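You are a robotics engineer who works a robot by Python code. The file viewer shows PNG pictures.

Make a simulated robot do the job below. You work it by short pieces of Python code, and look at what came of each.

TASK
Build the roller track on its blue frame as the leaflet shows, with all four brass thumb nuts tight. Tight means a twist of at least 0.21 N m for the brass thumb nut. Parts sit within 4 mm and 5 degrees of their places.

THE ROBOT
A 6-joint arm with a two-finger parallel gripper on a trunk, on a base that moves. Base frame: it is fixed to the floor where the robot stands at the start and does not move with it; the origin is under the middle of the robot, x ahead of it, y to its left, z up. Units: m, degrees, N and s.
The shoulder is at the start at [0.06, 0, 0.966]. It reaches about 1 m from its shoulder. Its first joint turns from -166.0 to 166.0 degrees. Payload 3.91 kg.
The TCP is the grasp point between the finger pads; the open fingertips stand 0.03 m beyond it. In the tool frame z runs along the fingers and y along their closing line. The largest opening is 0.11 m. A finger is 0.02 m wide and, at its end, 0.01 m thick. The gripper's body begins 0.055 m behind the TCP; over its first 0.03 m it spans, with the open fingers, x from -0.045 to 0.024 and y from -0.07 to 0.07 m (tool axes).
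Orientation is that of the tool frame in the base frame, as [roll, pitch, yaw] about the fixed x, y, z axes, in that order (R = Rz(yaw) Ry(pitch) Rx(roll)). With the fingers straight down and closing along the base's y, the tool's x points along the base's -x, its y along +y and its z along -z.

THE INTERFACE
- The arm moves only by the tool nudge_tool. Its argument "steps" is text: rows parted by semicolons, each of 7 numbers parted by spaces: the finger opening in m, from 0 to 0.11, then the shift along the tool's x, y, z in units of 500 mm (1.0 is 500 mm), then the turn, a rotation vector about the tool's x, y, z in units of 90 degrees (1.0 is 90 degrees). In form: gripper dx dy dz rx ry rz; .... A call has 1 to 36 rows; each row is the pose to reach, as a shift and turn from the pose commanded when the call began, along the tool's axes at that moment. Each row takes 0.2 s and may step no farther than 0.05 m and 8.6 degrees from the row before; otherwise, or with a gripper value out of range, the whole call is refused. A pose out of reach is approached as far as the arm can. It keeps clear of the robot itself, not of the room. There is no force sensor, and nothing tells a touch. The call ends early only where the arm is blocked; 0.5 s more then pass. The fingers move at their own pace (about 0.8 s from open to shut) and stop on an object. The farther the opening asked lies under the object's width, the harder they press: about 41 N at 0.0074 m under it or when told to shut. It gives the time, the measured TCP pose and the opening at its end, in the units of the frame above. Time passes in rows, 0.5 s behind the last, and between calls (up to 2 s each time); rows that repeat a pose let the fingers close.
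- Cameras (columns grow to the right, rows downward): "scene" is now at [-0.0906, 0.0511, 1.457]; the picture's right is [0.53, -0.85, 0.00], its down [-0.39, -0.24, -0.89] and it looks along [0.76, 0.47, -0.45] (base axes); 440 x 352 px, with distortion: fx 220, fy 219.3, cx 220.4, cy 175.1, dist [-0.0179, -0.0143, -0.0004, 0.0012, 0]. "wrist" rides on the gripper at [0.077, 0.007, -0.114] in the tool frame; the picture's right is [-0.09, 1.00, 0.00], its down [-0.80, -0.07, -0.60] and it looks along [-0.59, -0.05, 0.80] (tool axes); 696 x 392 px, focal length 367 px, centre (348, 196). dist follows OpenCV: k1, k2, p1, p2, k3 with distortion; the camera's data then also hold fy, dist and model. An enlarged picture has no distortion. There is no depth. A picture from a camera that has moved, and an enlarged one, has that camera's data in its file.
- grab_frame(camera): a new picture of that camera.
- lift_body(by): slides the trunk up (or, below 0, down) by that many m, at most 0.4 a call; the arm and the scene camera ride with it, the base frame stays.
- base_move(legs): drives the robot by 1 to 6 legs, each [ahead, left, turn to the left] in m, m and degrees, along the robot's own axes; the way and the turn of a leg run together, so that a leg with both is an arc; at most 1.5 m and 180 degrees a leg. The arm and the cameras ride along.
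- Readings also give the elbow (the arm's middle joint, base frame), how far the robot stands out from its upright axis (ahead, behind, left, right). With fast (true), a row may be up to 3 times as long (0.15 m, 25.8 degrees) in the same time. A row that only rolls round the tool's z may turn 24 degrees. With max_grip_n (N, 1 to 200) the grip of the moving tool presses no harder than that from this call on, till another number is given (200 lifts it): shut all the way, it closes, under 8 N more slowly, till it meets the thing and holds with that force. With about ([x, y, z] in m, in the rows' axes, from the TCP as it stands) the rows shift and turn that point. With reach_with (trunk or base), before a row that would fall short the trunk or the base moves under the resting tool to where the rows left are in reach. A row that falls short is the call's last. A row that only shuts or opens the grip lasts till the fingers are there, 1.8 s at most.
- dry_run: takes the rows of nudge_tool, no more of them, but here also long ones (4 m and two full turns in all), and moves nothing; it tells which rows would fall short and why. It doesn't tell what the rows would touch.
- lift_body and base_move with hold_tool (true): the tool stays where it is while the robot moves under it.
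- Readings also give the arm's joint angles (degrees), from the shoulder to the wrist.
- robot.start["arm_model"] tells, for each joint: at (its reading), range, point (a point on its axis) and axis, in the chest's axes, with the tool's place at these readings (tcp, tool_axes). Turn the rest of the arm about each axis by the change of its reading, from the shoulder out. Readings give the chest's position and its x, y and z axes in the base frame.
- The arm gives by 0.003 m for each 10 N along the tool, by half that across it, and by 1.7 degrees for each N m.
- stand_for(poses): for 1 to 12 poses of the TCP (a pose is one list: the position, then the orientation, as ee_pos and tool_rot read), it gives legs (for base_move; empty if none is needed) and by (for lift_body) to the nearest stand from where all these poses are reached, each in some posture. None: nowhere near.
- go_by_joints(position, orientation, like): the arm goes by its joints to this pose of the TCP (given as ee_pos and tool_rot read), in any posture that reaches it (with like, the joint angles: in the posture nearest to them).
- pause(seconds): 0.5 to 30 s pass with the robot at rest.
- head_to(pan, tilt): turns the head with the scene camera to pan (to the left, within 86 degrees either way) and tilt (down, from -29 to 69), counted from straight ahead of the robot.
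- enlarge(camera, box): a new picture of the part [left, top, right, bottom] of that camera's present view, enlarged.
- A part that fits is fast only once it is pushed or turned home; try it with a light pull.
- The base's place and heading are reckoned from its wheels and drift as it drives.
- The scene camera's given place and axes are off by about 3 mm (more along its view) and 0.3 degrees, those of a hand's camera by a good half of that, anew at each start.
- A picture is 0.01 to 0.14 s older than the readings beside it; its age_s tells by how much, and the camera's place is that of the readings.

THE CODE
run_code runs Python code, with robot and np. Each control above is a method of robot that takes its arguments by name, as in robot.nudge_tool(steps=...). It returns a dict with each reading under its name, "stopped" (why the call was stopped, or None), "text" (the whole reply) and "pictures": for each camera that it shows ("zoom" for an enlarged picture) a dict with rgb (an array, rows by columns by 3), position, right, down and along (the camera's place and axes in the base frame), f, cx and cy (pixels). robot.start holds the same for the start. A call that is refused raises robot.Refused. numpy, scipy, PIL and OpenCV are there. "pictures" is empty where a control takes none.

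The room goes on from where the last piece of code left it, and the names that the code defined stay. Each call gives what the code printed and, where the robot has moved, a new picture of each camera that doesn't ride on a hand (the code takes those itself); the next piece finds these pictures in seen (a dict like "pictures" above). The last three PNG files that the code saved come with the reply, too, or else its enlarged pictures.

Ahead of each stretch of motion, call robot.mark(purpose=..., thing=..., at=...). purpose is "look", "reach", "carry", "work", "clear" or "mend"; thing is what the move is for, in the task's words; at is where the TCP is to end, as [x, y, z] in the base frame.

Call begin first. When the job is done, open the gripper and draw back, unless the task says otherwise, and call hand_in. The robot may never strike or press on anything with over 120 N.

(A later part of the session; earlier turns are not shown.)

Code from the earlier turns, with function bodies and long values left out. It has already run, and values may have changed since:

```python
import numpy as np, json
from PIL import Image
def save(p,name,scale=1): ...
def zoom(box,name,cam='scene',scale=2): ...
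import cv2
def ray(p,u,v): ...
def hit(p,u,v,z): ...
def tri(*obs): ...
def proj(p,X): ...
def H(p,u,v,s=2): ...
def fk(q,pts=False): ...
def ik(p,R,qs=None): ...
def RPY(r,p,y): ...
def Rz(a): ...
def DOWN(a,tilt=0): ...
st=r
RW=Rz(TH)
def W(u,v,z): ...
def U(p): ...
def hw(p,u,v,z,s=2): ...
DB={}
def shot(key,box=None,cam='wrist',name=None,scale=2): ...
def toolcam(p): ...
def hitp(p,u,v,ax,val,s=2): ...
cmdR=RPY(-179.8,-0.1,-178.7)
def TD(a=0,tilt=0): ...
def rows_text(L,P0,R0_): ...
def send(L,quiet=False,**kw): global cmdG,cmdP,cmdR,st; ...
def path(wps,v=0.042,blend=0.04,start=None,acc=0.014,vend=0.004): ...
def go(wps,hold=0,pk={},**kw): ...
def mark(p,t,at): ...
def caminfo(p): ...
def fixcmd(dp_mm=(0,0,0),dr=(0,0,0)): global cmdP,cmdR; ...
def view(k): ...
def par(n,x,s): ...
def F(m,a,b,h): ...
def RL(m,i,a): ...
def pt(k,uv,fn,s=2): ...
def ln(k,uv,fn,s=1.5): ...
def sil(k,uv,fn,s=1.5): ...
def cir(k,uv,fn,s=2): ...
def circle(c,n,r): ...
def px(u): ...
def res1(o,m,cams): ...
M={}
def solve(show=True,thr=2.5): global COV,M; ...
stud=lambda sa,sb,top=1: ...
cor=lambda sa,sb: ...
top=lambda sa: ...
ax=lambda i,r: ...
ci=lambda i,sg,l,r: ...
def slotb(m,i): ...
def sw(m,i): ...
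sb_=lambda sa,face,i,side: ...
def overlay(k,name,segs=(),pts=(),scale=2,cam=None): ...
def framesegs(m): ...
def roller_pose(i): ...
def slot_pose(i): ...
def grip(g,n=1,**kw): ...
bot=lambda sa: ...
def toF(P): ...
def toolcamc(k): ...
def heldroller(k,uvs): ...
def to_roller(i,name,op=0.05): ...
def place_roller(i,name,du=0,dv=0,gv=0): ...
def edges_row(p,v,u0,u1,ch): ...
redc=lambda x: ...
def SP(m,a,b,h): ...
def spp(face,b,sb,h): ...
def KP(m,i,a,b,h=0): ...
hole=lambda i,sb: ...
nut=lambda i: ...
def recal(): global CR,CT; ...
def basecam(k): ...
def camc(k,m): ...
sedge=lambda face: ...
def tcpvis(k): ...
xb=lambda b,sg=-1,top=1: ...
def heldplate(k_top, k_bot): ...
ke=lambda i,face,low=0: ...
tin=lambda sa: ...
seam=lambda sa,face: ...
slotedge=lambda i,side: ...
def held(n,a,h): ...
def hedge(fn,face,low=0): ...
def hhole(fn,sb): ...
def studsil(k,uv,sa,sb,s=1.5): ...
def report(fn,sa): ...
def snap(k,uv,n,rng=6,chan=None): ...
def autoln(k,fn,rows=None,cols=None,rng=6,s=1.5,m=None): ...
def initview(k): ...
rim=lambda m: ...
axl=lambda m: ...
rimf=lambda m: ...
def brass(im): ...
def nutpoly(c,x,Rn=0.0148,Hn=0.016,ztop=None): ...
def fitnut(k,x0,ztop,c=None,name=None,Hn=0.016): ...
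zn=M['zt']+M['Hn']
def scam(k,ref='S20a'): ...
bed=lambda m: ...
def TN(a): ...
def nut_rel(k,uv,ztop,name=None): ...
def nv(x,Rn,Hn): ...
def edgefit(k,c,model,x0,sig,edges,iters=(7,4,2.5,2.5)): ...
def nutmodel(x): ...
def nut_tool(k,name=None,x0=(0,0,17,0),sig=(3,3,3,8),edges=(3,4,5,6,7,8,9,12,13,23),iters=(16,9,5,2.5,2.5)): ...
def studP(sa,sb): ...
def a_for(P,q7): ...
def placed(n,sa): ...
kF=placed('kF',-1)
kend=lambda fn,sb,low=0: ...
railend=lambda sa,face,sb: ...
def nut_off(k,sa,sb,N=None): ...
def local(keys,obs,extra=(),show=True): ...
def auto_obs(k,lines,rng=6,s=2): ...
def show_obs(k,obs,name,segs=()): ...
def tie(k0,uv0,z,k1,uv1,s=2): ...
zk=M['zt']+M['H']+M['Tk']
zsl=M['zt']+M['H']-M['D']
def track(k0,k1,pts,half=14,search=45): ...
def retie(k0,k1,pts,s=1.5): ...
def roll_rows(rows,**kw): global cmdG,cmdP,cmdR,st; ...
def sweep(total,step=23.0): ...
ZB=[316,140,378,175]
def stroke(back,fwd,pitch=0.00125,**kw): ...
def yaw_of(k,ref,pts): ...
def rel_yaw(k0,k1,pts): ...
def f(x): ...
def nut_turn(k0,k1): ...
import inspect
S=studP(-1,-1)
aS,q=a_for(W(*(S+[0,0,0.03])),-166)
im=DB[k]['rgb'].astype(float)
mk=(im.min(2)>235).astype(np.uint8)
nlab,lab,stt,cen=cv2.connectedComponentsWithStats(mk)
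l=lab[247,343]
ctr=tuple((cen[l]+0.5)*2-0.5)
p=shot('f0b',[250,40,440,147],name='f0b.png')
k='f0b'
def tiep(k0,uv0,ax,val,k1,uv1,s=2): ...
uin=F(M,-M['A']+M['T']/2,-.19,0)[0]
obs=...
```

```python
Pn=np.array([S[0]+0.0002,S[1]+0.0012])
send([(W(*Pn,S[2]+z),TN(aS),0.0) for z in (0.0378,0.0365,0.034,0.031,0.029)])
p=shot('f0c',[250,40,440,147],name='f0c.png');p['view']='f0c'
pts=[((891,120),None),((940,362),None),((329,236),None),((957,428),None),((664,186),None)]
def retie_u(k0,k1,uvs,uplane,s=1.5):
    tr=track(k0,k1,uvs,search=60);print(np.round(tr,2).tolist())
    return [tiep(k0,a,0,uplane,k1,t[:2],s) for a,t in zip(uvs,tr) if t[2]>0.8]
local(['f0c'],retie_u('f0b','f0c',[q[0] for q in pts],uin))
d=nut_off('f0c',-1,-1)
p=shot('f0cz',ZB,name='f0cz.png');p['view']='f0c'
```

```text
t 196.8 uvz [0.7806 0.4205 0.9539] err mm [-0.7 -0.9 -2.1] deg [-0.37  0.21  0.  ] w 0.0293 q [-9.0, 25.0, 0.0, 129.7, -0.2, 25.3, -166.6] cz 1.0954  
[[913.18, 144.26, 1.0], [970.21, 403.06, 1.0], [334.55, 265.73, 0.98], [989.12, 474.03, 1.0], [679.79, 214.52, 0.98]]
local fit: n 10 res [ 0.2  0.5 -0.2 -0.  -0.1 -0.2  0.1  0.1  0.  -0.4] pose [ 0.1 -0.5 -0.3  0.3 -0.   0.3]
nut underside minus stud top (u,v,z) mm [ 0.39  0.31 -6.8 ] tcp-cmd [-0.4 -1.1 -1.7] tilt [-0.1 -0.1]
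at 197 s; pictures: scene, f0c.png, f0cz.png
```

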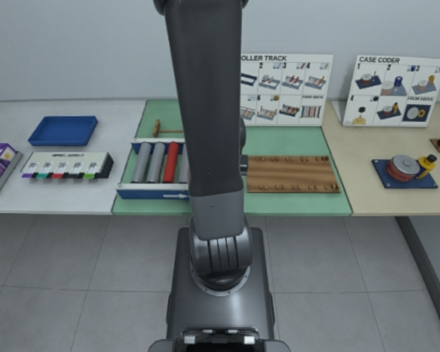

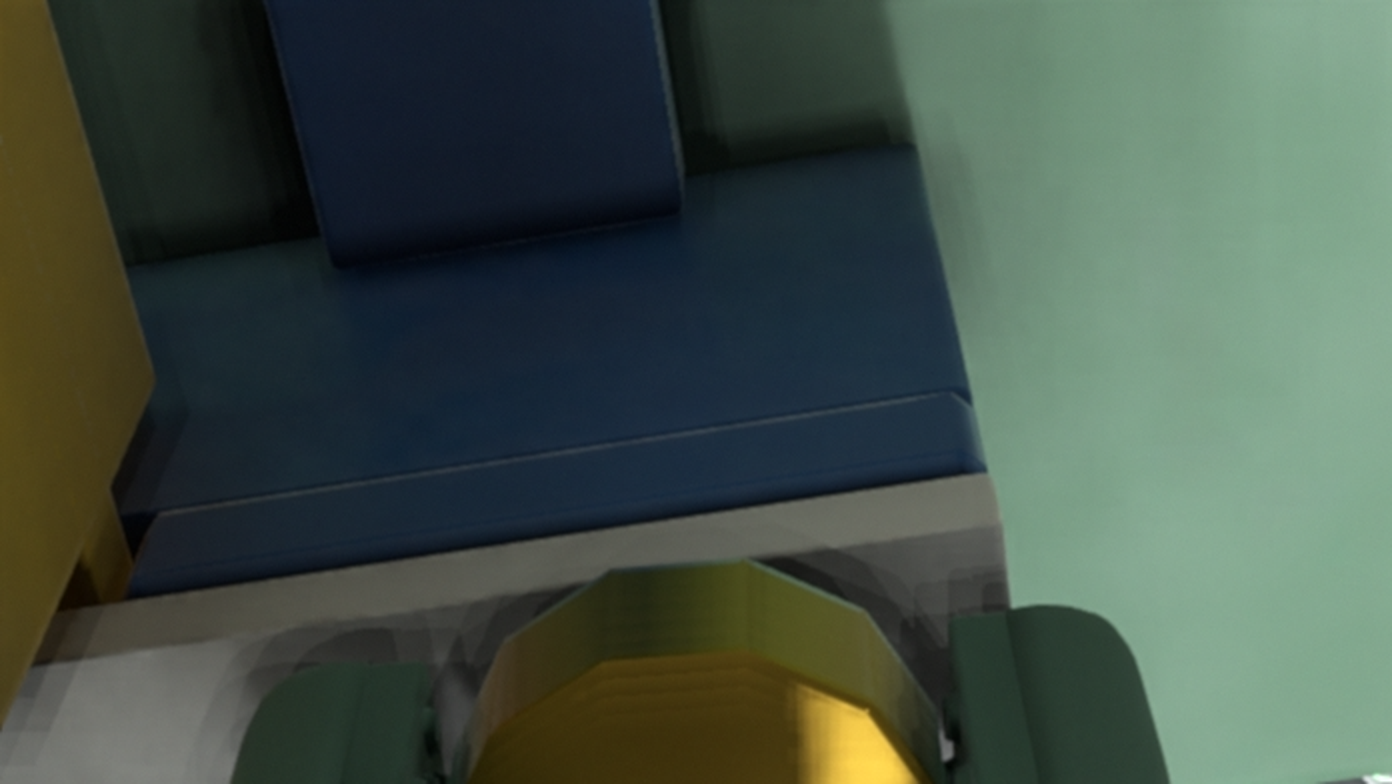

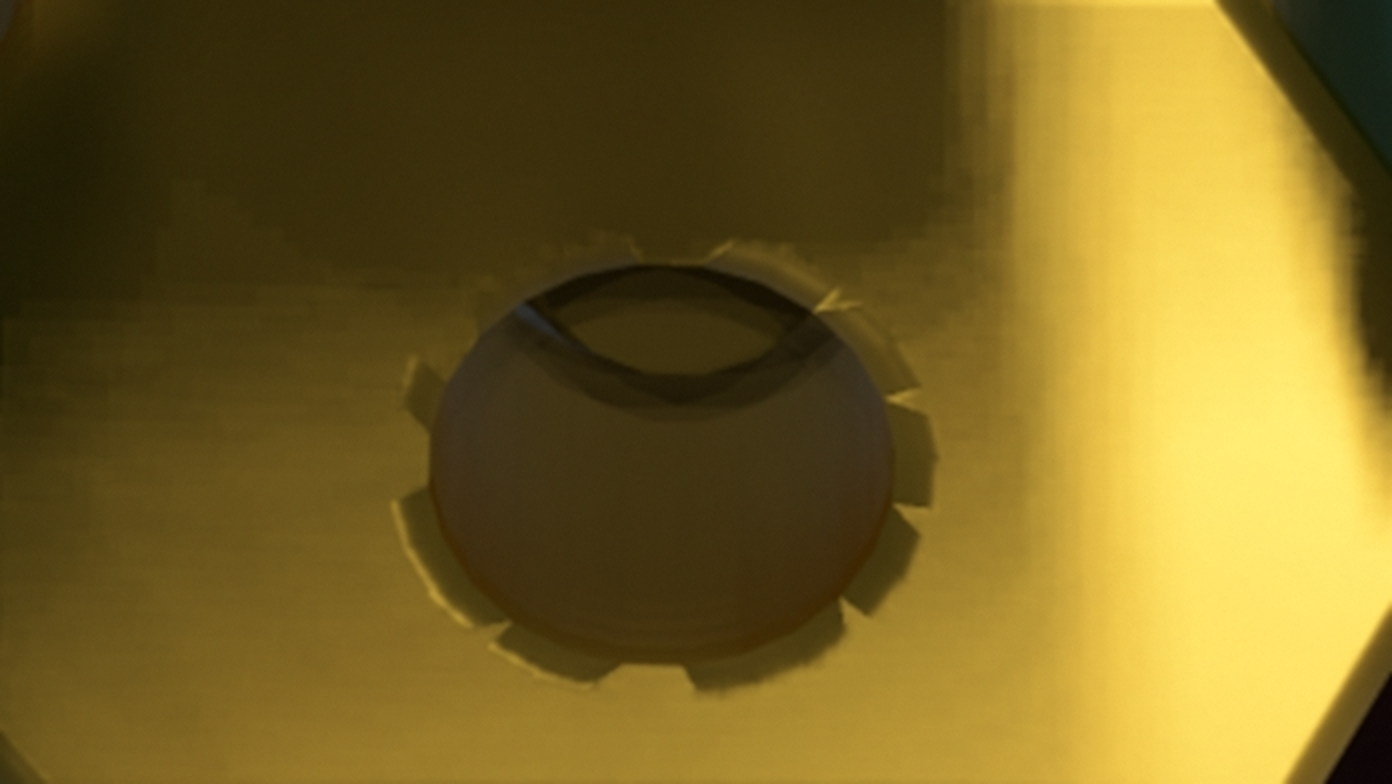

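```python
mark('work','brass thumb nut',W(S[0],S[1],0.947))
send([(W(*Pn,S[2]+z),TN(aS),0.0) for z in (0.027,0.0255,0.0248)])
p=shot('f0dz',ZB);p['view']='f0d'
p=shot('f0d',[250,40,440,147]);p['view']='f0d'
local(['f0d'],retie_u('f0b','f0d',[q[0] for q in pts],uin));nut_off('f0d',-1,-1)
roll_rows([(0.0,0.00125*a/360,a) for a in sweep(334)])
p=shot('f0ez',ZB);p['view']='f0e'
def side(keys,name):
    ims=[DB[k]['rgb'][80:380,170:500] for k in keys];Image.fromarray(np.hstack(ims)).save(name)
zkeys=[k for k,v in DB.items() if v.get('cam')=='wrist' and abs(v['f']-DB['f0cz']['f'])<1]
print([(k,round(U(DB[k]['st']['ee_pos'])[2],4),DB[k]['st']['joint angles'][6],DB[k]['st']['gripper_width']) for k in zkeys])
side(['f0cz','f0dz','f0ez'],'cmp.png')
```

```text
t 197.7 uvz [0.7813 0.4206 0.9512] err mm [ 0.  -0.7 -0.6] deg [-0.37  0.21  0.  ] w 0.0293 q [-9.0, 25.8, 0.0, 129.8, -0.2, 24.5, -166.7] cz 1.0955  
[[912.62, 152.34, 1.0], [969.54, 416.83, 1.0], [324.37, 274.09, 0.97], [989.19, 489.64, 1.0], [675.57, 222.16, 0.97]]
local fit: n 10 res [-0.5  0.1  0.1 -0.1  0.5 -0.3  0.2  0.1 -0.2 -0. ] pose [ 1.4 -0.8  0.   0.5  0.4  0.2]
nut underside minus stud top (u,v,z) mm [ -0.02   0.07 -10.1 ] tcp-cmd [-0.8 -1.3 -0.8] tilt [-0.11 -0.16]
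t 201.5 uvz [0.781  0.4199 0.9495] err mm [-0.3 -1.4 -1.1] deg [-0.5   0.12  0.3 ] w 0.0293 q7 166.9  
[('s2', np.float64(0.9493), 163.7, 0.0272), ('t2', np.float64(0.9499), -161.6, 0.0374), ('u2', np.float64(0.9486), 168.6, 0.0275), ('v2', np.float64(0.9478), 168.3, 0.0297), ('w2', np.float64(0.9463), 168.0, 0.0277), ('x2', np.float64(0.9463), 168.2, 0.027), ('y2', np.float64(0.9466), 168.9, 0.0282), ('z2', np.float64(0.9469), 171.5, 0.0281), ('f0cz', np.float64(0.9539), -166.6, 0.0293), ('f0dz', np.float64(0.9512), -166.7, 0.0293), ('f0ez', np.float64(0.9495), 166.9, 0.0293)]
at 202 s; pictures: scene, cmp.png
```

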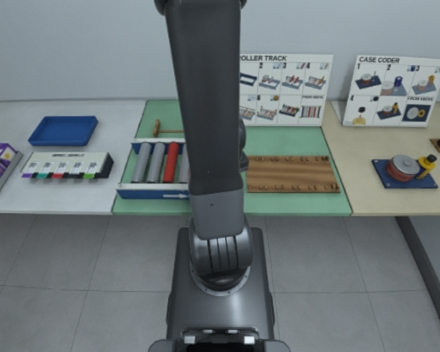

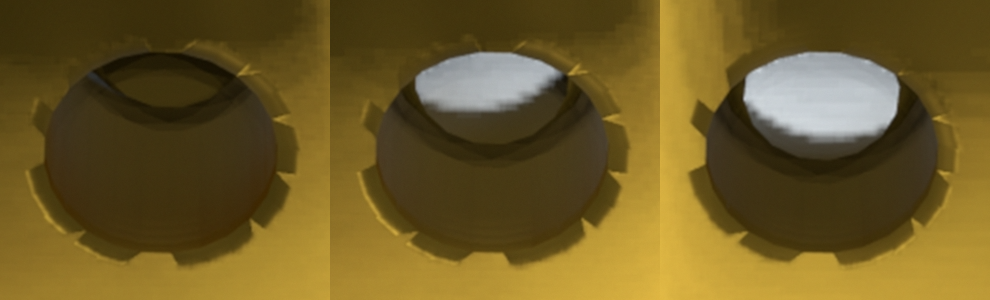

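```python
def side2(keys,name):
    ims=[DB[k]['rgb'][80:380,190:480] for k in keys];Image.fromarray(np.hstack(ims)).save(name)
side2(['f0ez','s2','u2','v2','y2'],'cmp.png')
```

```text
at 202 s; pictures: cmp.png
```

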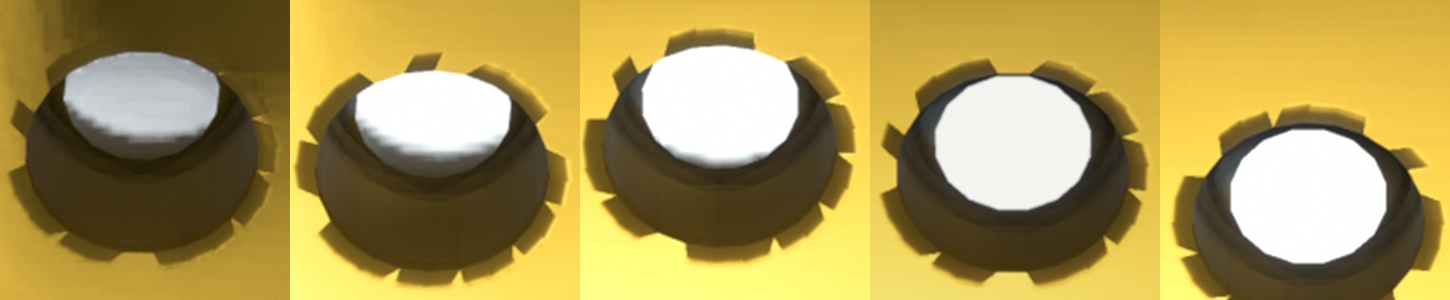

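```python
stroke(330,330)
p=shot('f0fz',ZB);p['view']='f0f'
stroke(330,330)
p=shot('f0gz',ZB);p['view']='f0g'
p=shot('f0g',[230,60,470,195],name='f0g.png');p['view']='f0g'
side2(['f0fz','f0gz','u2','v2','w2'],'cmp.png')
```

```text
t 206.4 uvz [0.7808 0.4195 0.9493] err mm [-0.4 -1.8 -1.3] deg [0.04 0.26 0.3 ] w 0.0375 q7 -164.2  
t 211.1 uvz [0.78   0.4193 0.9488] err mm [-1.3 -2.  -0.6] deg [-0.26  0.32  0.4 ] w 0.0281 q7 166.5  
t 215.7 uvz [0.7802 0.4206 0.9486] err mm [-1.1 -0.7 -0.8] deg [-0.37  0.21  0.3 ] w 0.0372 q7 -162.6  
t 220.5 uvz [0.7802 0.4201 0.9484] err mm [-1.1 -1.2  0.1] deg [-0.06  0.08  0.2 ] w 0.0276 q7 166.4
at 221 s; pictures: scene, f0g.png, cmp.png
```

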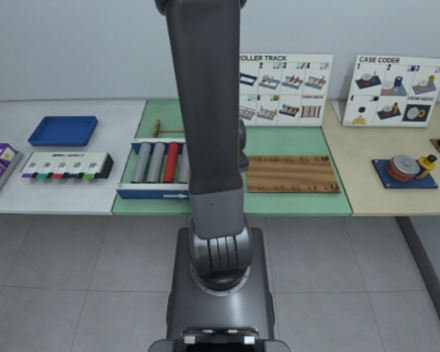

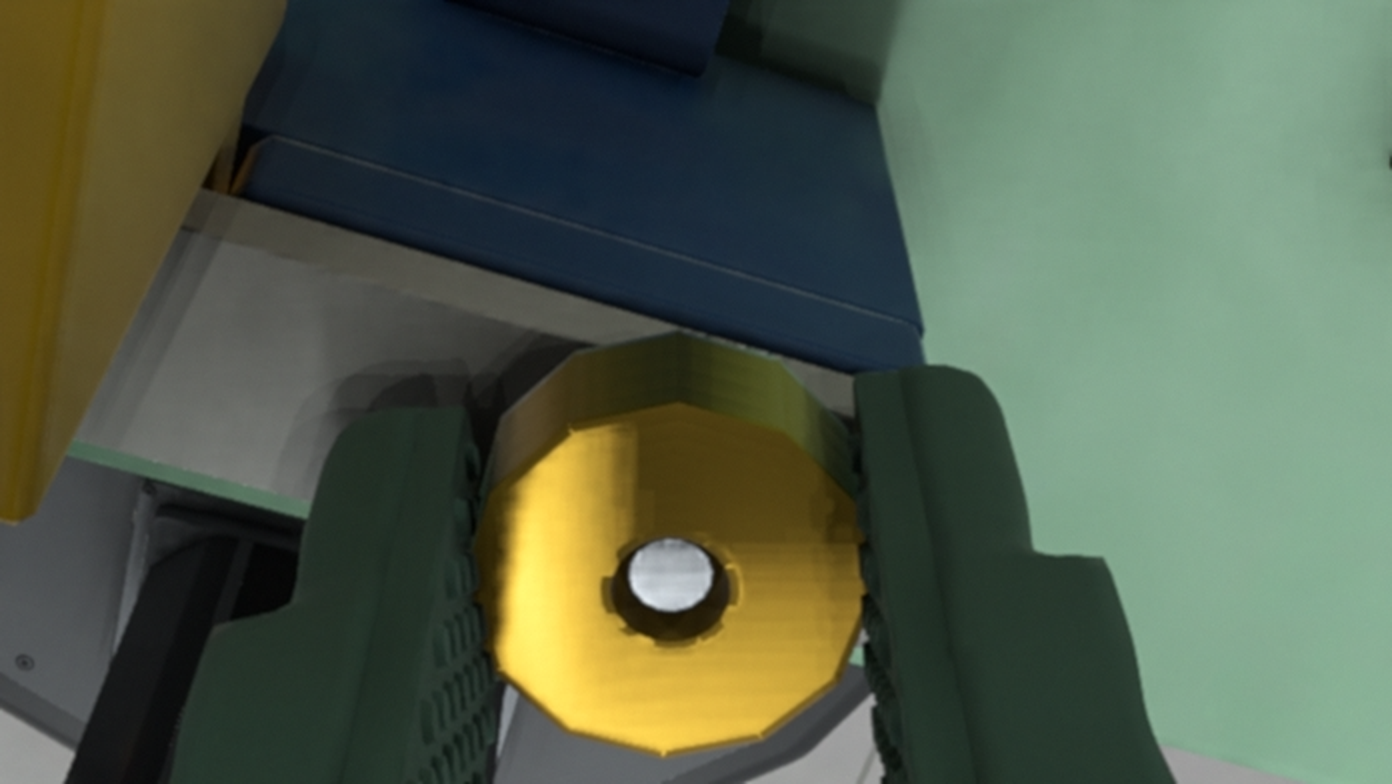

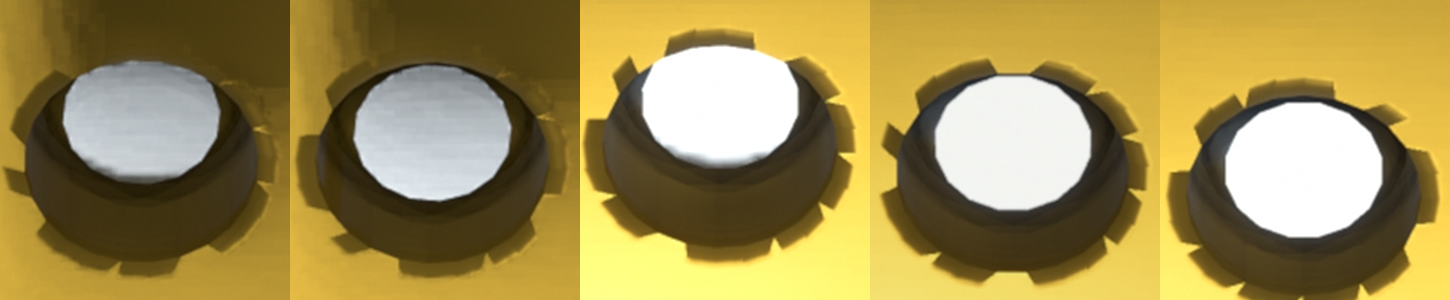

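```python
stroke(225,225,pitch=0.0008,max_grip_n=200)
p=shot('f0hz',ZB);p['view']='f0h'
p=shot('f0h',[230,60,470,195],name='f0h.png');p['view']='f0h'
side2(['f0gz','f0hz','w2','y2','z2'],'cmp.png')
try: print(nut_turn('f0gz','f0hz'))
except Exception as e: print(e)
```

```text
t 224.0 uvz [0.7786 0.4202 0.9492] err mm [-2.7 -1.1  0.9] deg [0.07 0.17 0.3 ] w 0.0374 q7 -59.1  
t 227.5 uvz [0.7806 0.4201 0.9479] err mm [-0.7 -1.3  0.1] deg [-0.11 -0.05  1.3 ] w 0.0266 q7 165.6  
(np.float64(43.0), np.float64(0.59), array([ 0.51, -0.3 ,  4.25]))
at 228 s; pictures: scene, f0h.png, cmp.png
```

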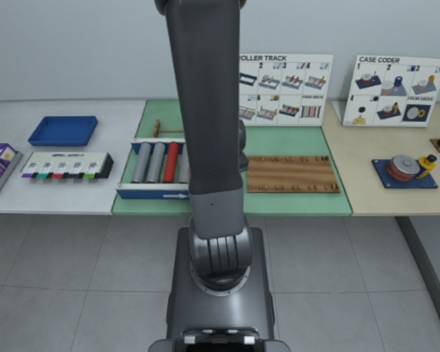

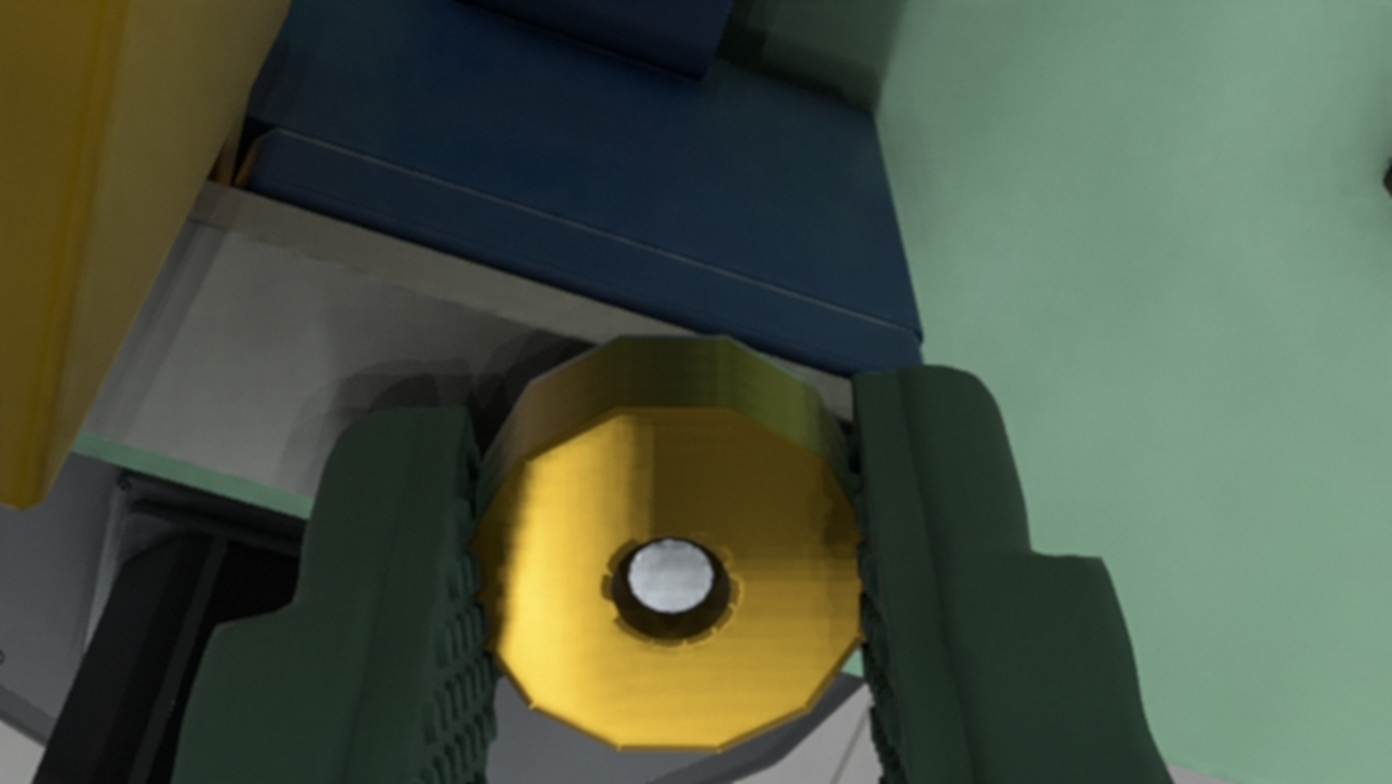

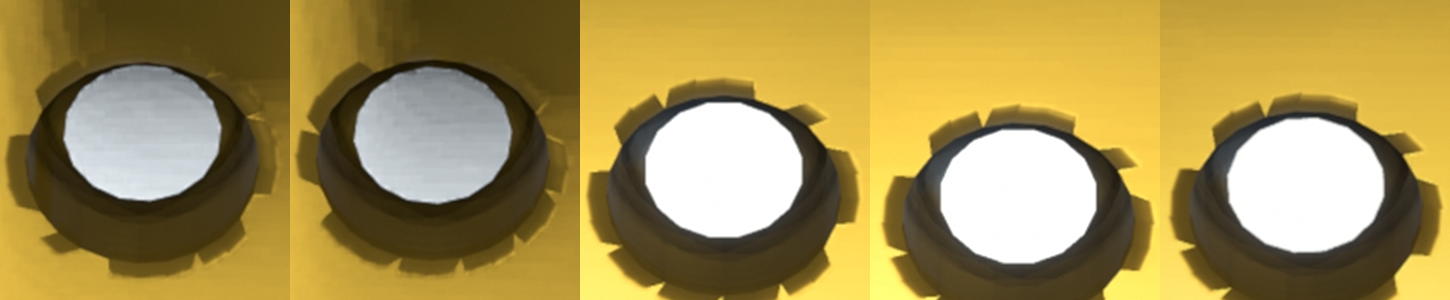

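```python
for a,b in [('f0ez','f0fz'),('f0fz','f0gz'),('f0gz','f0hz'),('v2','w2'),('w2','x2'),('x2','y2')]:
    try: print(a,b,nut_turn(a,b))
    except Exception as e: print(a,b,e)
zr=M['zt']+M['H']
rel_yaw('f0g','f0h',[((270,140),zsl),((918,328),zsl),((876,105),M['zt']),((703,74),M['zt']+0.015),((70,448),zk),((205,190),zr),((20,515),0.961),((150,487),0.3)])
print(st['text'])
```

```text
f0ez f0fz (np.float64(-29.0), np.float64(0.76), array([ 0.5 , -0.35,  4.28]))
f0fz f0gz (np.float64(-38.0), np.float64(0.71), array([ 0.41, -0.32,  4.26]))
f0gz f0hz (np.float64(43.0), np.float64(0.59), array([ 0.51, -0.3 ,  4.25]))
v2 w2 (np.float64(22.5), np.float64(0.53), array([-1.01, -0.41,  4.46]))
w2 x2 (np.float64(0.5), np.float64(0.92), array([-1.48, -0.38,  4.45]))
x2 y2 (np.float64(11.5), np.float64(0.78), array([-2.15, -0.33,  4.42]))
shift mm [0.19 0.14 0.39] turn deg [-0.14 -0.09  1.15] res [ 1.1  1.3  0.3  5.8 -1.3 -3.3 -0.8 -2.3 -6.7 -8.6 -0.1 -0.2  4.5  4.
  3.2  3.6] 8
t: 227.5
ee_pos: [0.7452, 0.48, 0.9479]
tool_rot: [-179.9, -0.2, 27.6]
gripper_width: 0.0266
joint angles: [-8.9, 26.5, 0.0, 130.1, 0.1, 23.2, 165.6]
elbow: [0.6347, 0.5192, 1.5043]
joints allow a turn about the tool's z of: [0.0, -340.0]
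trunk travel left (down, up): [-0.511, 0.029]
robot x, y, heading: [0.4349, 0.4833, 4.4]
stands out: [0.412, 0.28, 0.28, 0.28]
chest position: [0.4329, 0.483, 1.0954]
chest axes: [[0.997, 0.0775, -0.0005], [-0.0775, 0.997, 0.0001], [0.0005, 0.0, 1.0]]
head pan, tilt: [0.0, 54.1]
at 228 s; pictures: none, as the robot has not moved
```

```python
mark('clear','brass thumb nut',W(*Pn,1.005))
grip(0.037)
n1=np.array([1.1454,0.4570]);a1=75.2
mark('reach','brass thumb nut',W(*n1,0.869))
go([(W(*Pn,1.015),cmdR,0.037),(W(0.96,0.43,1.02),TN(-45),0.044),(W(*n1,0.99),TN(a1-8),0.044),(W(*n1,0.925),TN(a1),0.044)],pk=dict(blend=0.03))
p=shot('n1a',[230,40,450,164]);p['view']='n1a'
c=camc('n1a',M);uv=proj(c,np.array([[*n1,zn]]))[0]*2-0.5;print(uv)
xy,da,P_=nut_rel('n1a',uv,zn,'n1a.png')
```

```text
t 228.3 uvz [0.7793 0.4201 0.9474] err mm [-2.  -1.3 -0.4] deg [-0.24  0.01  0.3 ] w 0.0373 q [-9.0, 26.6, 0.0, 130.2, 0.1, 23.1, 166.7] cz 1.0954  
t 234.7 uvz [1.0569 0.445  1.0019] err mm [-1.   0.7 -2.3] deg [-0.26  0.    0.16] w 0.0444 q [-7.0, 42.0, 0.0, 81.5, 0.0, 56.4, -7.4] cz 1.0963  
t 237.1 uvz [1.1461 0.4579 0.923 ] err mm [ 0.7  0.9 -2. ] deg [-0.52 -0.04  0.4 ] w 0.0444 q [-7.2, 57.6, 0.0, 65.4, -0.2, 56.8, -68.3] cz 1.0964  
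[737.8453 432.2102]
nut [1.1462 0.4566] R 0.01486 tcp [1.1457 0.4581 0.9234] a 75.6 turn to square 0.44 in tool [ 0.0012 -0.0007  0.072 ]
at 237 s; pictures: scene, n1a.png
```

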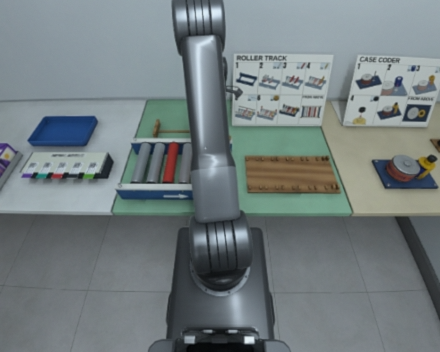

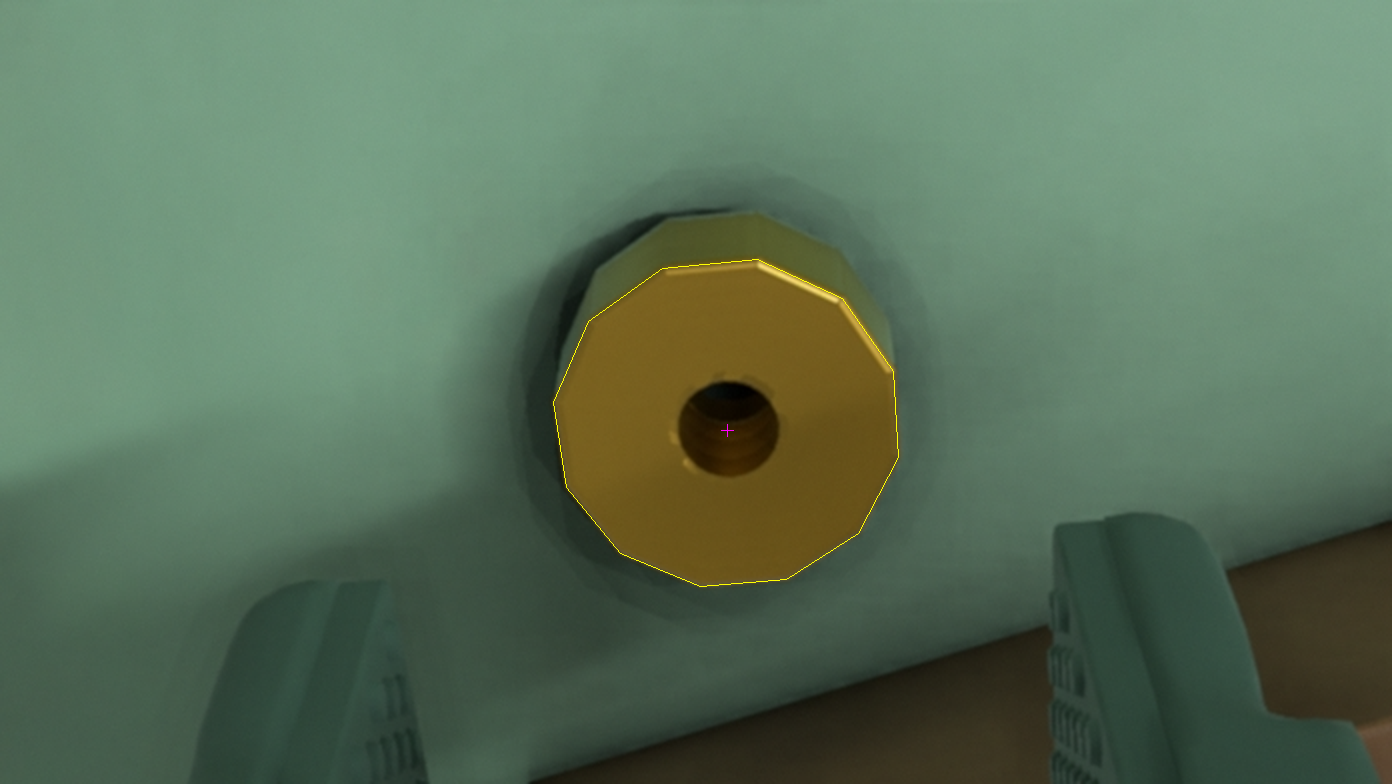

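```python
print(hit(c,*px((540,780)),M['zt']),hit(c,*px((1390,520)),M['zt']))
rk=hit(c,*px((1000,640)),M['zt'])[1]
assert rk>0.482
go([(W(1.1465,0.4568,0.8692),TN(75.8),0.044,0.025)])
p=shot('n1b',[230,60,470,195]);p['view']='n1b'
x=nut_tool('n1b','n1b.png',x0=(0.3,0,17.5,0))
```

```text
[1.1792 0.492  0.8353] [1.0925 0.4921 0.8353]
t 238.3 uvz [1.1473 0.4574 0.8694] err mm [0.8 0.6 0.2] deg [-0.04  0.24  0.2 ] w 0.0444 q [-7.0, 62.7, 0.0, 65.4, 0.4, 51.8, -69.3] cz 1.0964  
nut in tool: x 0.74 y -0.91 ztop 18.13 phase 0.12  (res 0.19 px, n 30)
at 238 s; pictures: scene, n1b.png
```

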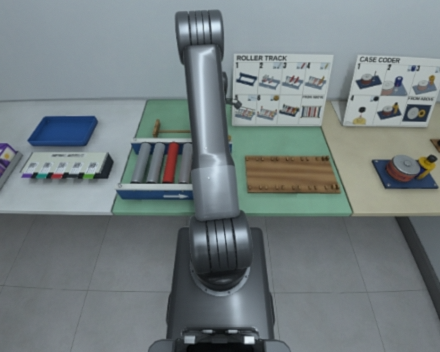

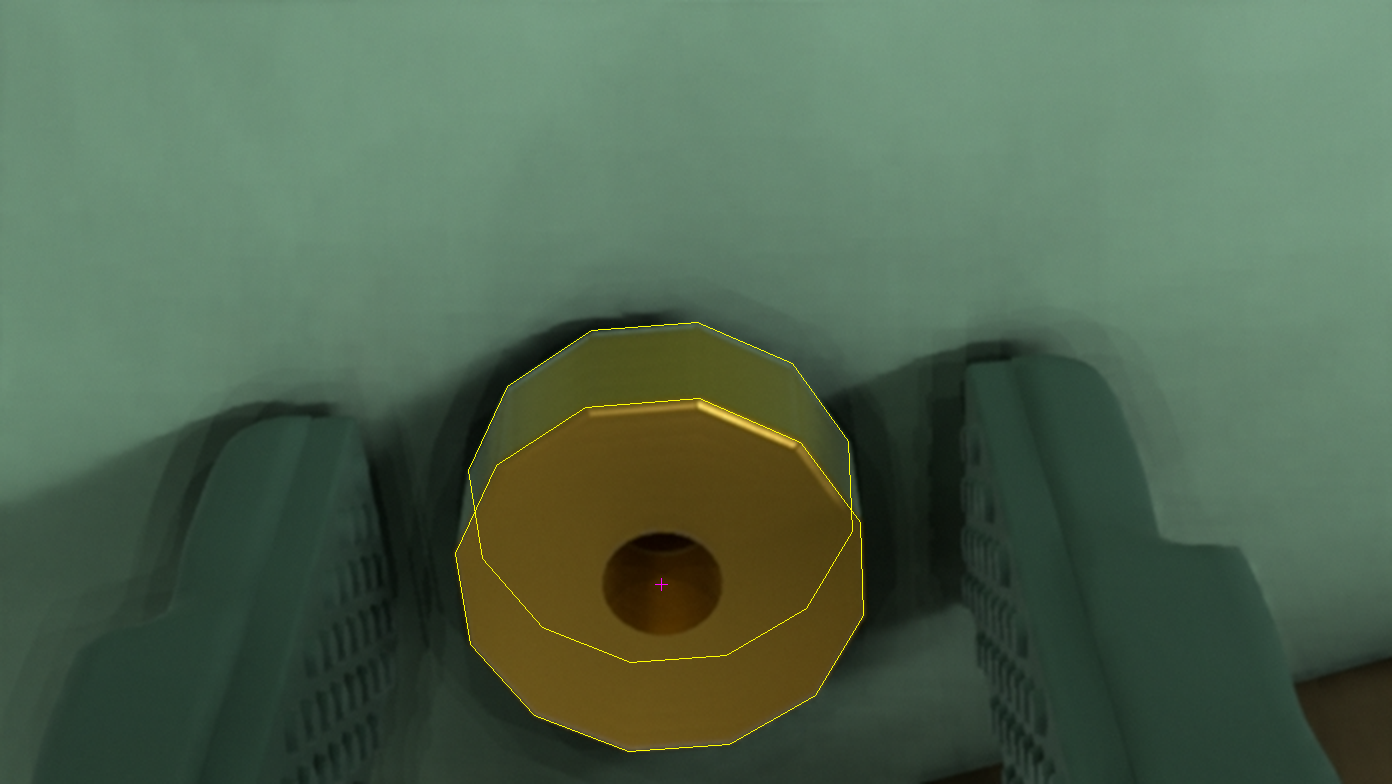

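```python
grip(0.0,max_grip_n=16)
p=shot('n1c',[230,60,470,195]);p['view']='n1c'
NUT=nut_tool('n1c',None,x0=(0.7,-0.3,18.1,0))
assert 0.026<st['gripper_width']<0.031
S=studP(-1,1);aS,q=a_for(W(*(S+[0,0,0.03])),-166);print(aS,q)
mark('carry','brass thumb nut',W(*(S+[0,0,0.022])))
Pn=S[:2]-(RW.T@TN(aS)@np.array([NUT[0]+0.2,NUT[1],0]))[:2]/1e3
go([(W(1.144,0.457,0.99),TN(85),0.0),(W(0.96,0.625,1.02),TN(155),0.0),(W(*Pn,1.02),TN(aS-3),0.0),(W(*Pn,S[2]+0.078),TN(aS),0.0)])
p=shot('f1a',[250,40,440,147],name='f1a.png');p['view']='f1a'
c=camc('f1a',M);print(proj(c,np.array([S,stud(-1,1,0)(M)]))*2-0.5)
nut_off('f1a',-1,1)
```

```text
t 239.7 uvz [1.1477 0.4575 0.8698] err mm [1.2 0.7 0.6] deg [-0.01  0.34  0.3 ] w 0.028 q [-7.0, 62.8, 0.0, 65.1, 0.4, 52.1, -69.4] cz 1.0964  
nut in tool: x 0.94 y -0.44 ztop 18.68 phase 0.70  (res 0.18 px, n 28)
228.41480041574076 [-62.4822  37.986    0.     101.2303   0.0091  40.8992  62.4748]
t 245.9 uvz [0.7813 0.7874 1.0028] err mm [-0.7 -1.5 -2.2] deg [-0.14  0.11  0.19] w 0.028 q [-62.4, 31.8, 0.0, 100.4, 0.1, 47.6, -166.3] cz 1.0958  
[[712.2826 458.1502]
 [712.589  346.0271]]
nut underside minus stud top (u,v,z) mm [-1.77 -0.5  41.48] tcp-cmd [-1.7 -0.6 -2. ] tilt [-0.06  0.15]
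at 246 s; pictures: scene, f1a.png
```

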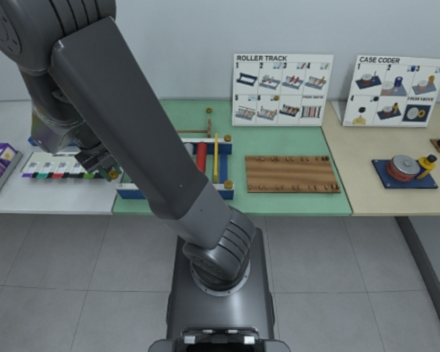

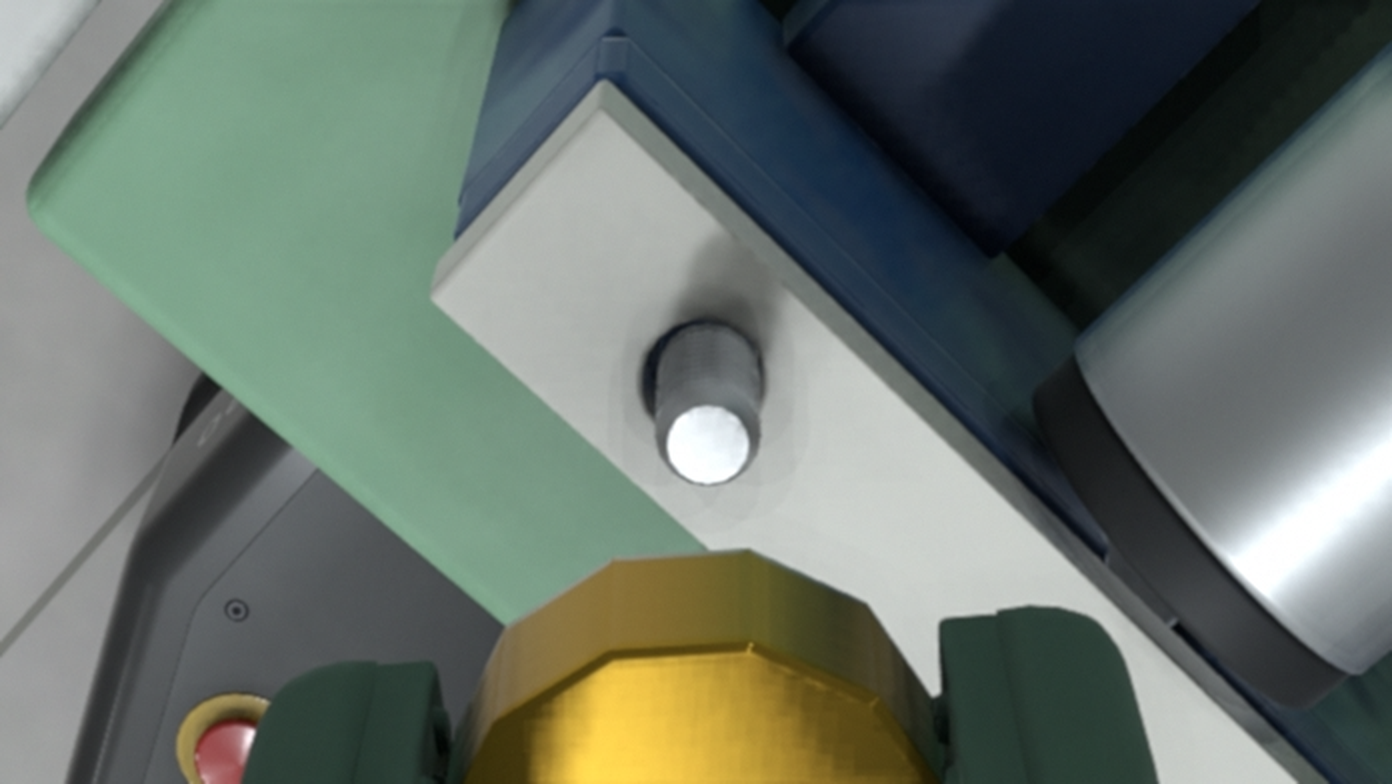

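```python
k='f1a'
def tipc(k,uv,thr=205):
    im=DB[k]['rgb'].astype(float);mk=(im.min(2)>thr).astype(np.uint8);nl,lab,stt,cen=cv2.connectedComponentsWithStats(mk,connectivity=4)
    l=lab[int(uv[1]/2),int(uv[0]/2)];print((cen[l]+0.5)*2-0.5,stt[l]);return tuple((cen[l]+0.5)*2-0.5)
ctr=tipc(k,(708,445),200)
obs=[(k,'p',ctr,stud(-1,1),0.7)]
for uv,n,fn in [((650,155),(1,-1),hedge(kF,1)),((860,360),(1,-1),hedge(kF,1)),((1100,590),(1,-1),hedge(kF,1)),((480,340),(1,-1.1),hedge(kF,-1)),((670,517),(1,-1.1),hedge(kF,-1)),((660,135),(1,-1),hedge(kF,1,1)),((860,328),(1,-1),hedge(kF,1,1)),((560,152),(1.1,1),kend(kF,1)),((470,255),(1.1,1),kend(kF,1)),((570,115),(1.1,1),kend(kF,1,1)),((480,215),(1.1,1),kend(kF,1,1)),((497,40),(1,0.2),railend(-1,-1,1)),((470,160),(1,0.2),railend(-1,-1,1))]:
    obs.append((k,'l',snap(k,uv,n,5),fn,1.5))
print([np.round(o[2],1).tolist() for o in obs])
local([k],obs,['kFa','kFb'])
print(M['kFa'],M['kFb'])
d=nut_off(k,-1,1)
```

```text
[706.8844 445.1689] [ 334  204   40   38 1181]
[[706.9, 445.2], [649.3, 155.7], [860.5, 359.5], [1099.3, 590.7], [477.9, 342.3], [671.2, 515.7], [662.4, 132.6], [861.3, 326.7], [561.0, 152.9], [469.0, 254.1], [569.1, 114.2], [479.3, 214.3], [497.2, 40.0], [468.3, 159.7]]
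local fit: n 15 res [ 0.1  0.1 -1.2 -0.7 -0.5  0.1  0.2  1.   1.1  1.2  1.  -1.2 -1.   0.1
 -0.3] pose [ 0.4  0.9  0.  -0.7  0.2 -0.1 -1.  -0.4]
-0.0010405833710786475 -0.0004333677570219163
nut underside minus stud top (u,v,z) mm [-2.05 -1.3  41.96] tcp-cmd [-2.  -1.4 -1.6] tilt [-0.11  0.1 ]
at 246 s; pictures: none, as the robot has not moved
```

```python
Pn=Pn+[0.0013,0.0012]
go([(W(*Pn,S[2]+0.0385),TN(aS),0.0,0.02)])
p=shot('f1b',[250,40,440,147],name='f1b.png');p['view']='f1b'
d=nut_off('f1b',-1,1)
```

```text
t 247.0 uvz [0.7804 0.789  0.9633] err mm [-2.9 -1.1 -2.2] deg [-0.14  0.11  0.19] w 0.028 q [-62.4, 36.5, 0.0, 101.7, 0.1, 41.5, -166.3] cz 1.0958  
nut underside minus stud top (u,v,z) mm [-2.28  0.57  1.57] tcp-cmd [-3.6 -0.7 -2.5] tilt [-0.04  0.14]
at 247 s; pictures: scene, f1b.png
```

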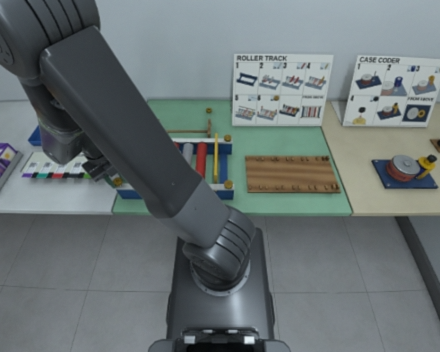

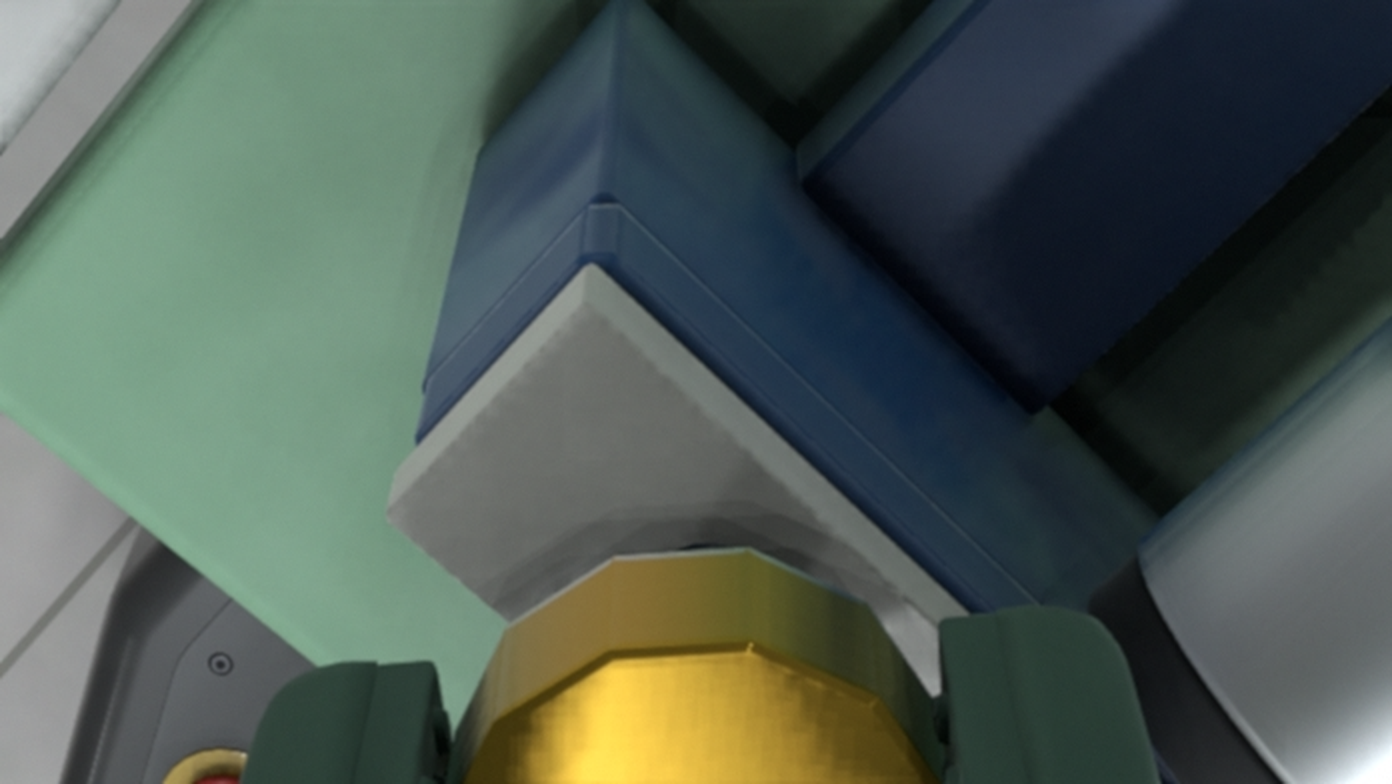

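```python
k='f1b'
obs=[]
for uv,n,fn in [((650,368),(1,-1),hedge(kF,1)),((780,485),(1,-1),hedge(kF,1)),((440,562),(1,-1.1),hedge(kF,-1)),((660,330),(1,-1),hedge(kF,1,1)),((900,550),(1,-1),hedge(kF,1,1)),((540,355),(1.1,1),kend(kF,1)),((440,467),(1.1,1),kend(kF,1)),((550,303),(1.1,1),kend(kF,1,1)),((450,408),(1.1,1),kend(kF,1,1)),((468,200),(1,0.2),railend(-1,-1,1)),((436,340),(1,0.2),railend(-1,-1,1))]:
    obs.append((k,'l',snap(k,uv,n,5),fn,1.5))
obs+=[tie('f1a',(603,80),M['zt']+M['H'],k,(590,263),1.2),tie('f1a',(431,296),zk,k,(388,516),1.2),tiep('f1a',(991,259),0,uin,k,(1032,414)),tie('f1a',(612,37),zsl,k,(604,204))]
local([k],obs)
d=nut_off(k,-1,1)
```

```text
local fit: n 19 res [-1.1 -0.4  0.6  0.2  0.5 -1.2 -0.7 -0.8 -0.6  0.4 -0.2 -0.1 -0.3 -1.
 -0.6 -0.5 -1.7 -1.4 -0.2] pose [ 1.3  0.8  0.3  0.6  0.1 -0.4]
nut underside minus stud top (u,v,z) mm [-1.93 -0.53  1.65] tcp-cmd [-3.2 -1.8 -2.4] tilt [-0.01  0.19]
at 247 s; pictures: none, as the robot has not moved
```

```python
Pn=Pn+[0.0015,0.0007]
send([(W(*Pn,S[2]+z),TN(aS),0.0) for z in (0.0385,0.0375,0.036,0.0345)])
p=shot('f1c',[250,40,440,147],name='f1c.png');p['view']='f1c'
PT=[((590,263),M['zt']+M['H']),((388,516),zk),((604,204),zsl),((424,388),zsl),((479,153),M['zt'])]
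def retie2(k0,k1,pts,s=1.5):
    tr=track(k0,k1,[p[0] for p in pts],search=60);print(np.round(tr,2).tolist())
    return [tie(k0,p[0],p[1],k1,t[:2],s) for p,t in zip(pts,tr) if t[2]>0.8]
local(['f1c'],retie2('f1b','f1c',PT))
d=nut_off('f1c',-1,1)
p=shot('f1cz',ZB,name='f1cz.png');p['view']='f1c'
```

```text
t 248.2 uvz [0.7834 0.79   0.9591] err mm [-1.4 -0.8 -2.4] deg [-0.14  0.11  0.19] w 0.028 q [-62.2, 37.3, 0.0, 101.5, 0.2, 41.1, -166.6] cz 1.0957  
[[570.95, 321.66, 0.99], [366.03, 577.43, 0.94], [586.03, 258.91, 0.96], [404.18, 445.94, 0.99], [463.47, 197.94, 1.0]]
local fit: n 10 res [-0.3  0.8  0.7  0.3 -0.4  0.9  0.3 -1.2 -0.3 -1. ] pose [1.2 1.  0.9 0.6 0.2 0.1]
nut underside minus stud top (u,v,z) mm [ 0.66  0.39 -2.35] tcp-cmd [-2.2 -1.6 -2.4] tilt [0.04 0.14]
at 248 s; pictures: scene, f1c.png, f1cz.png
```

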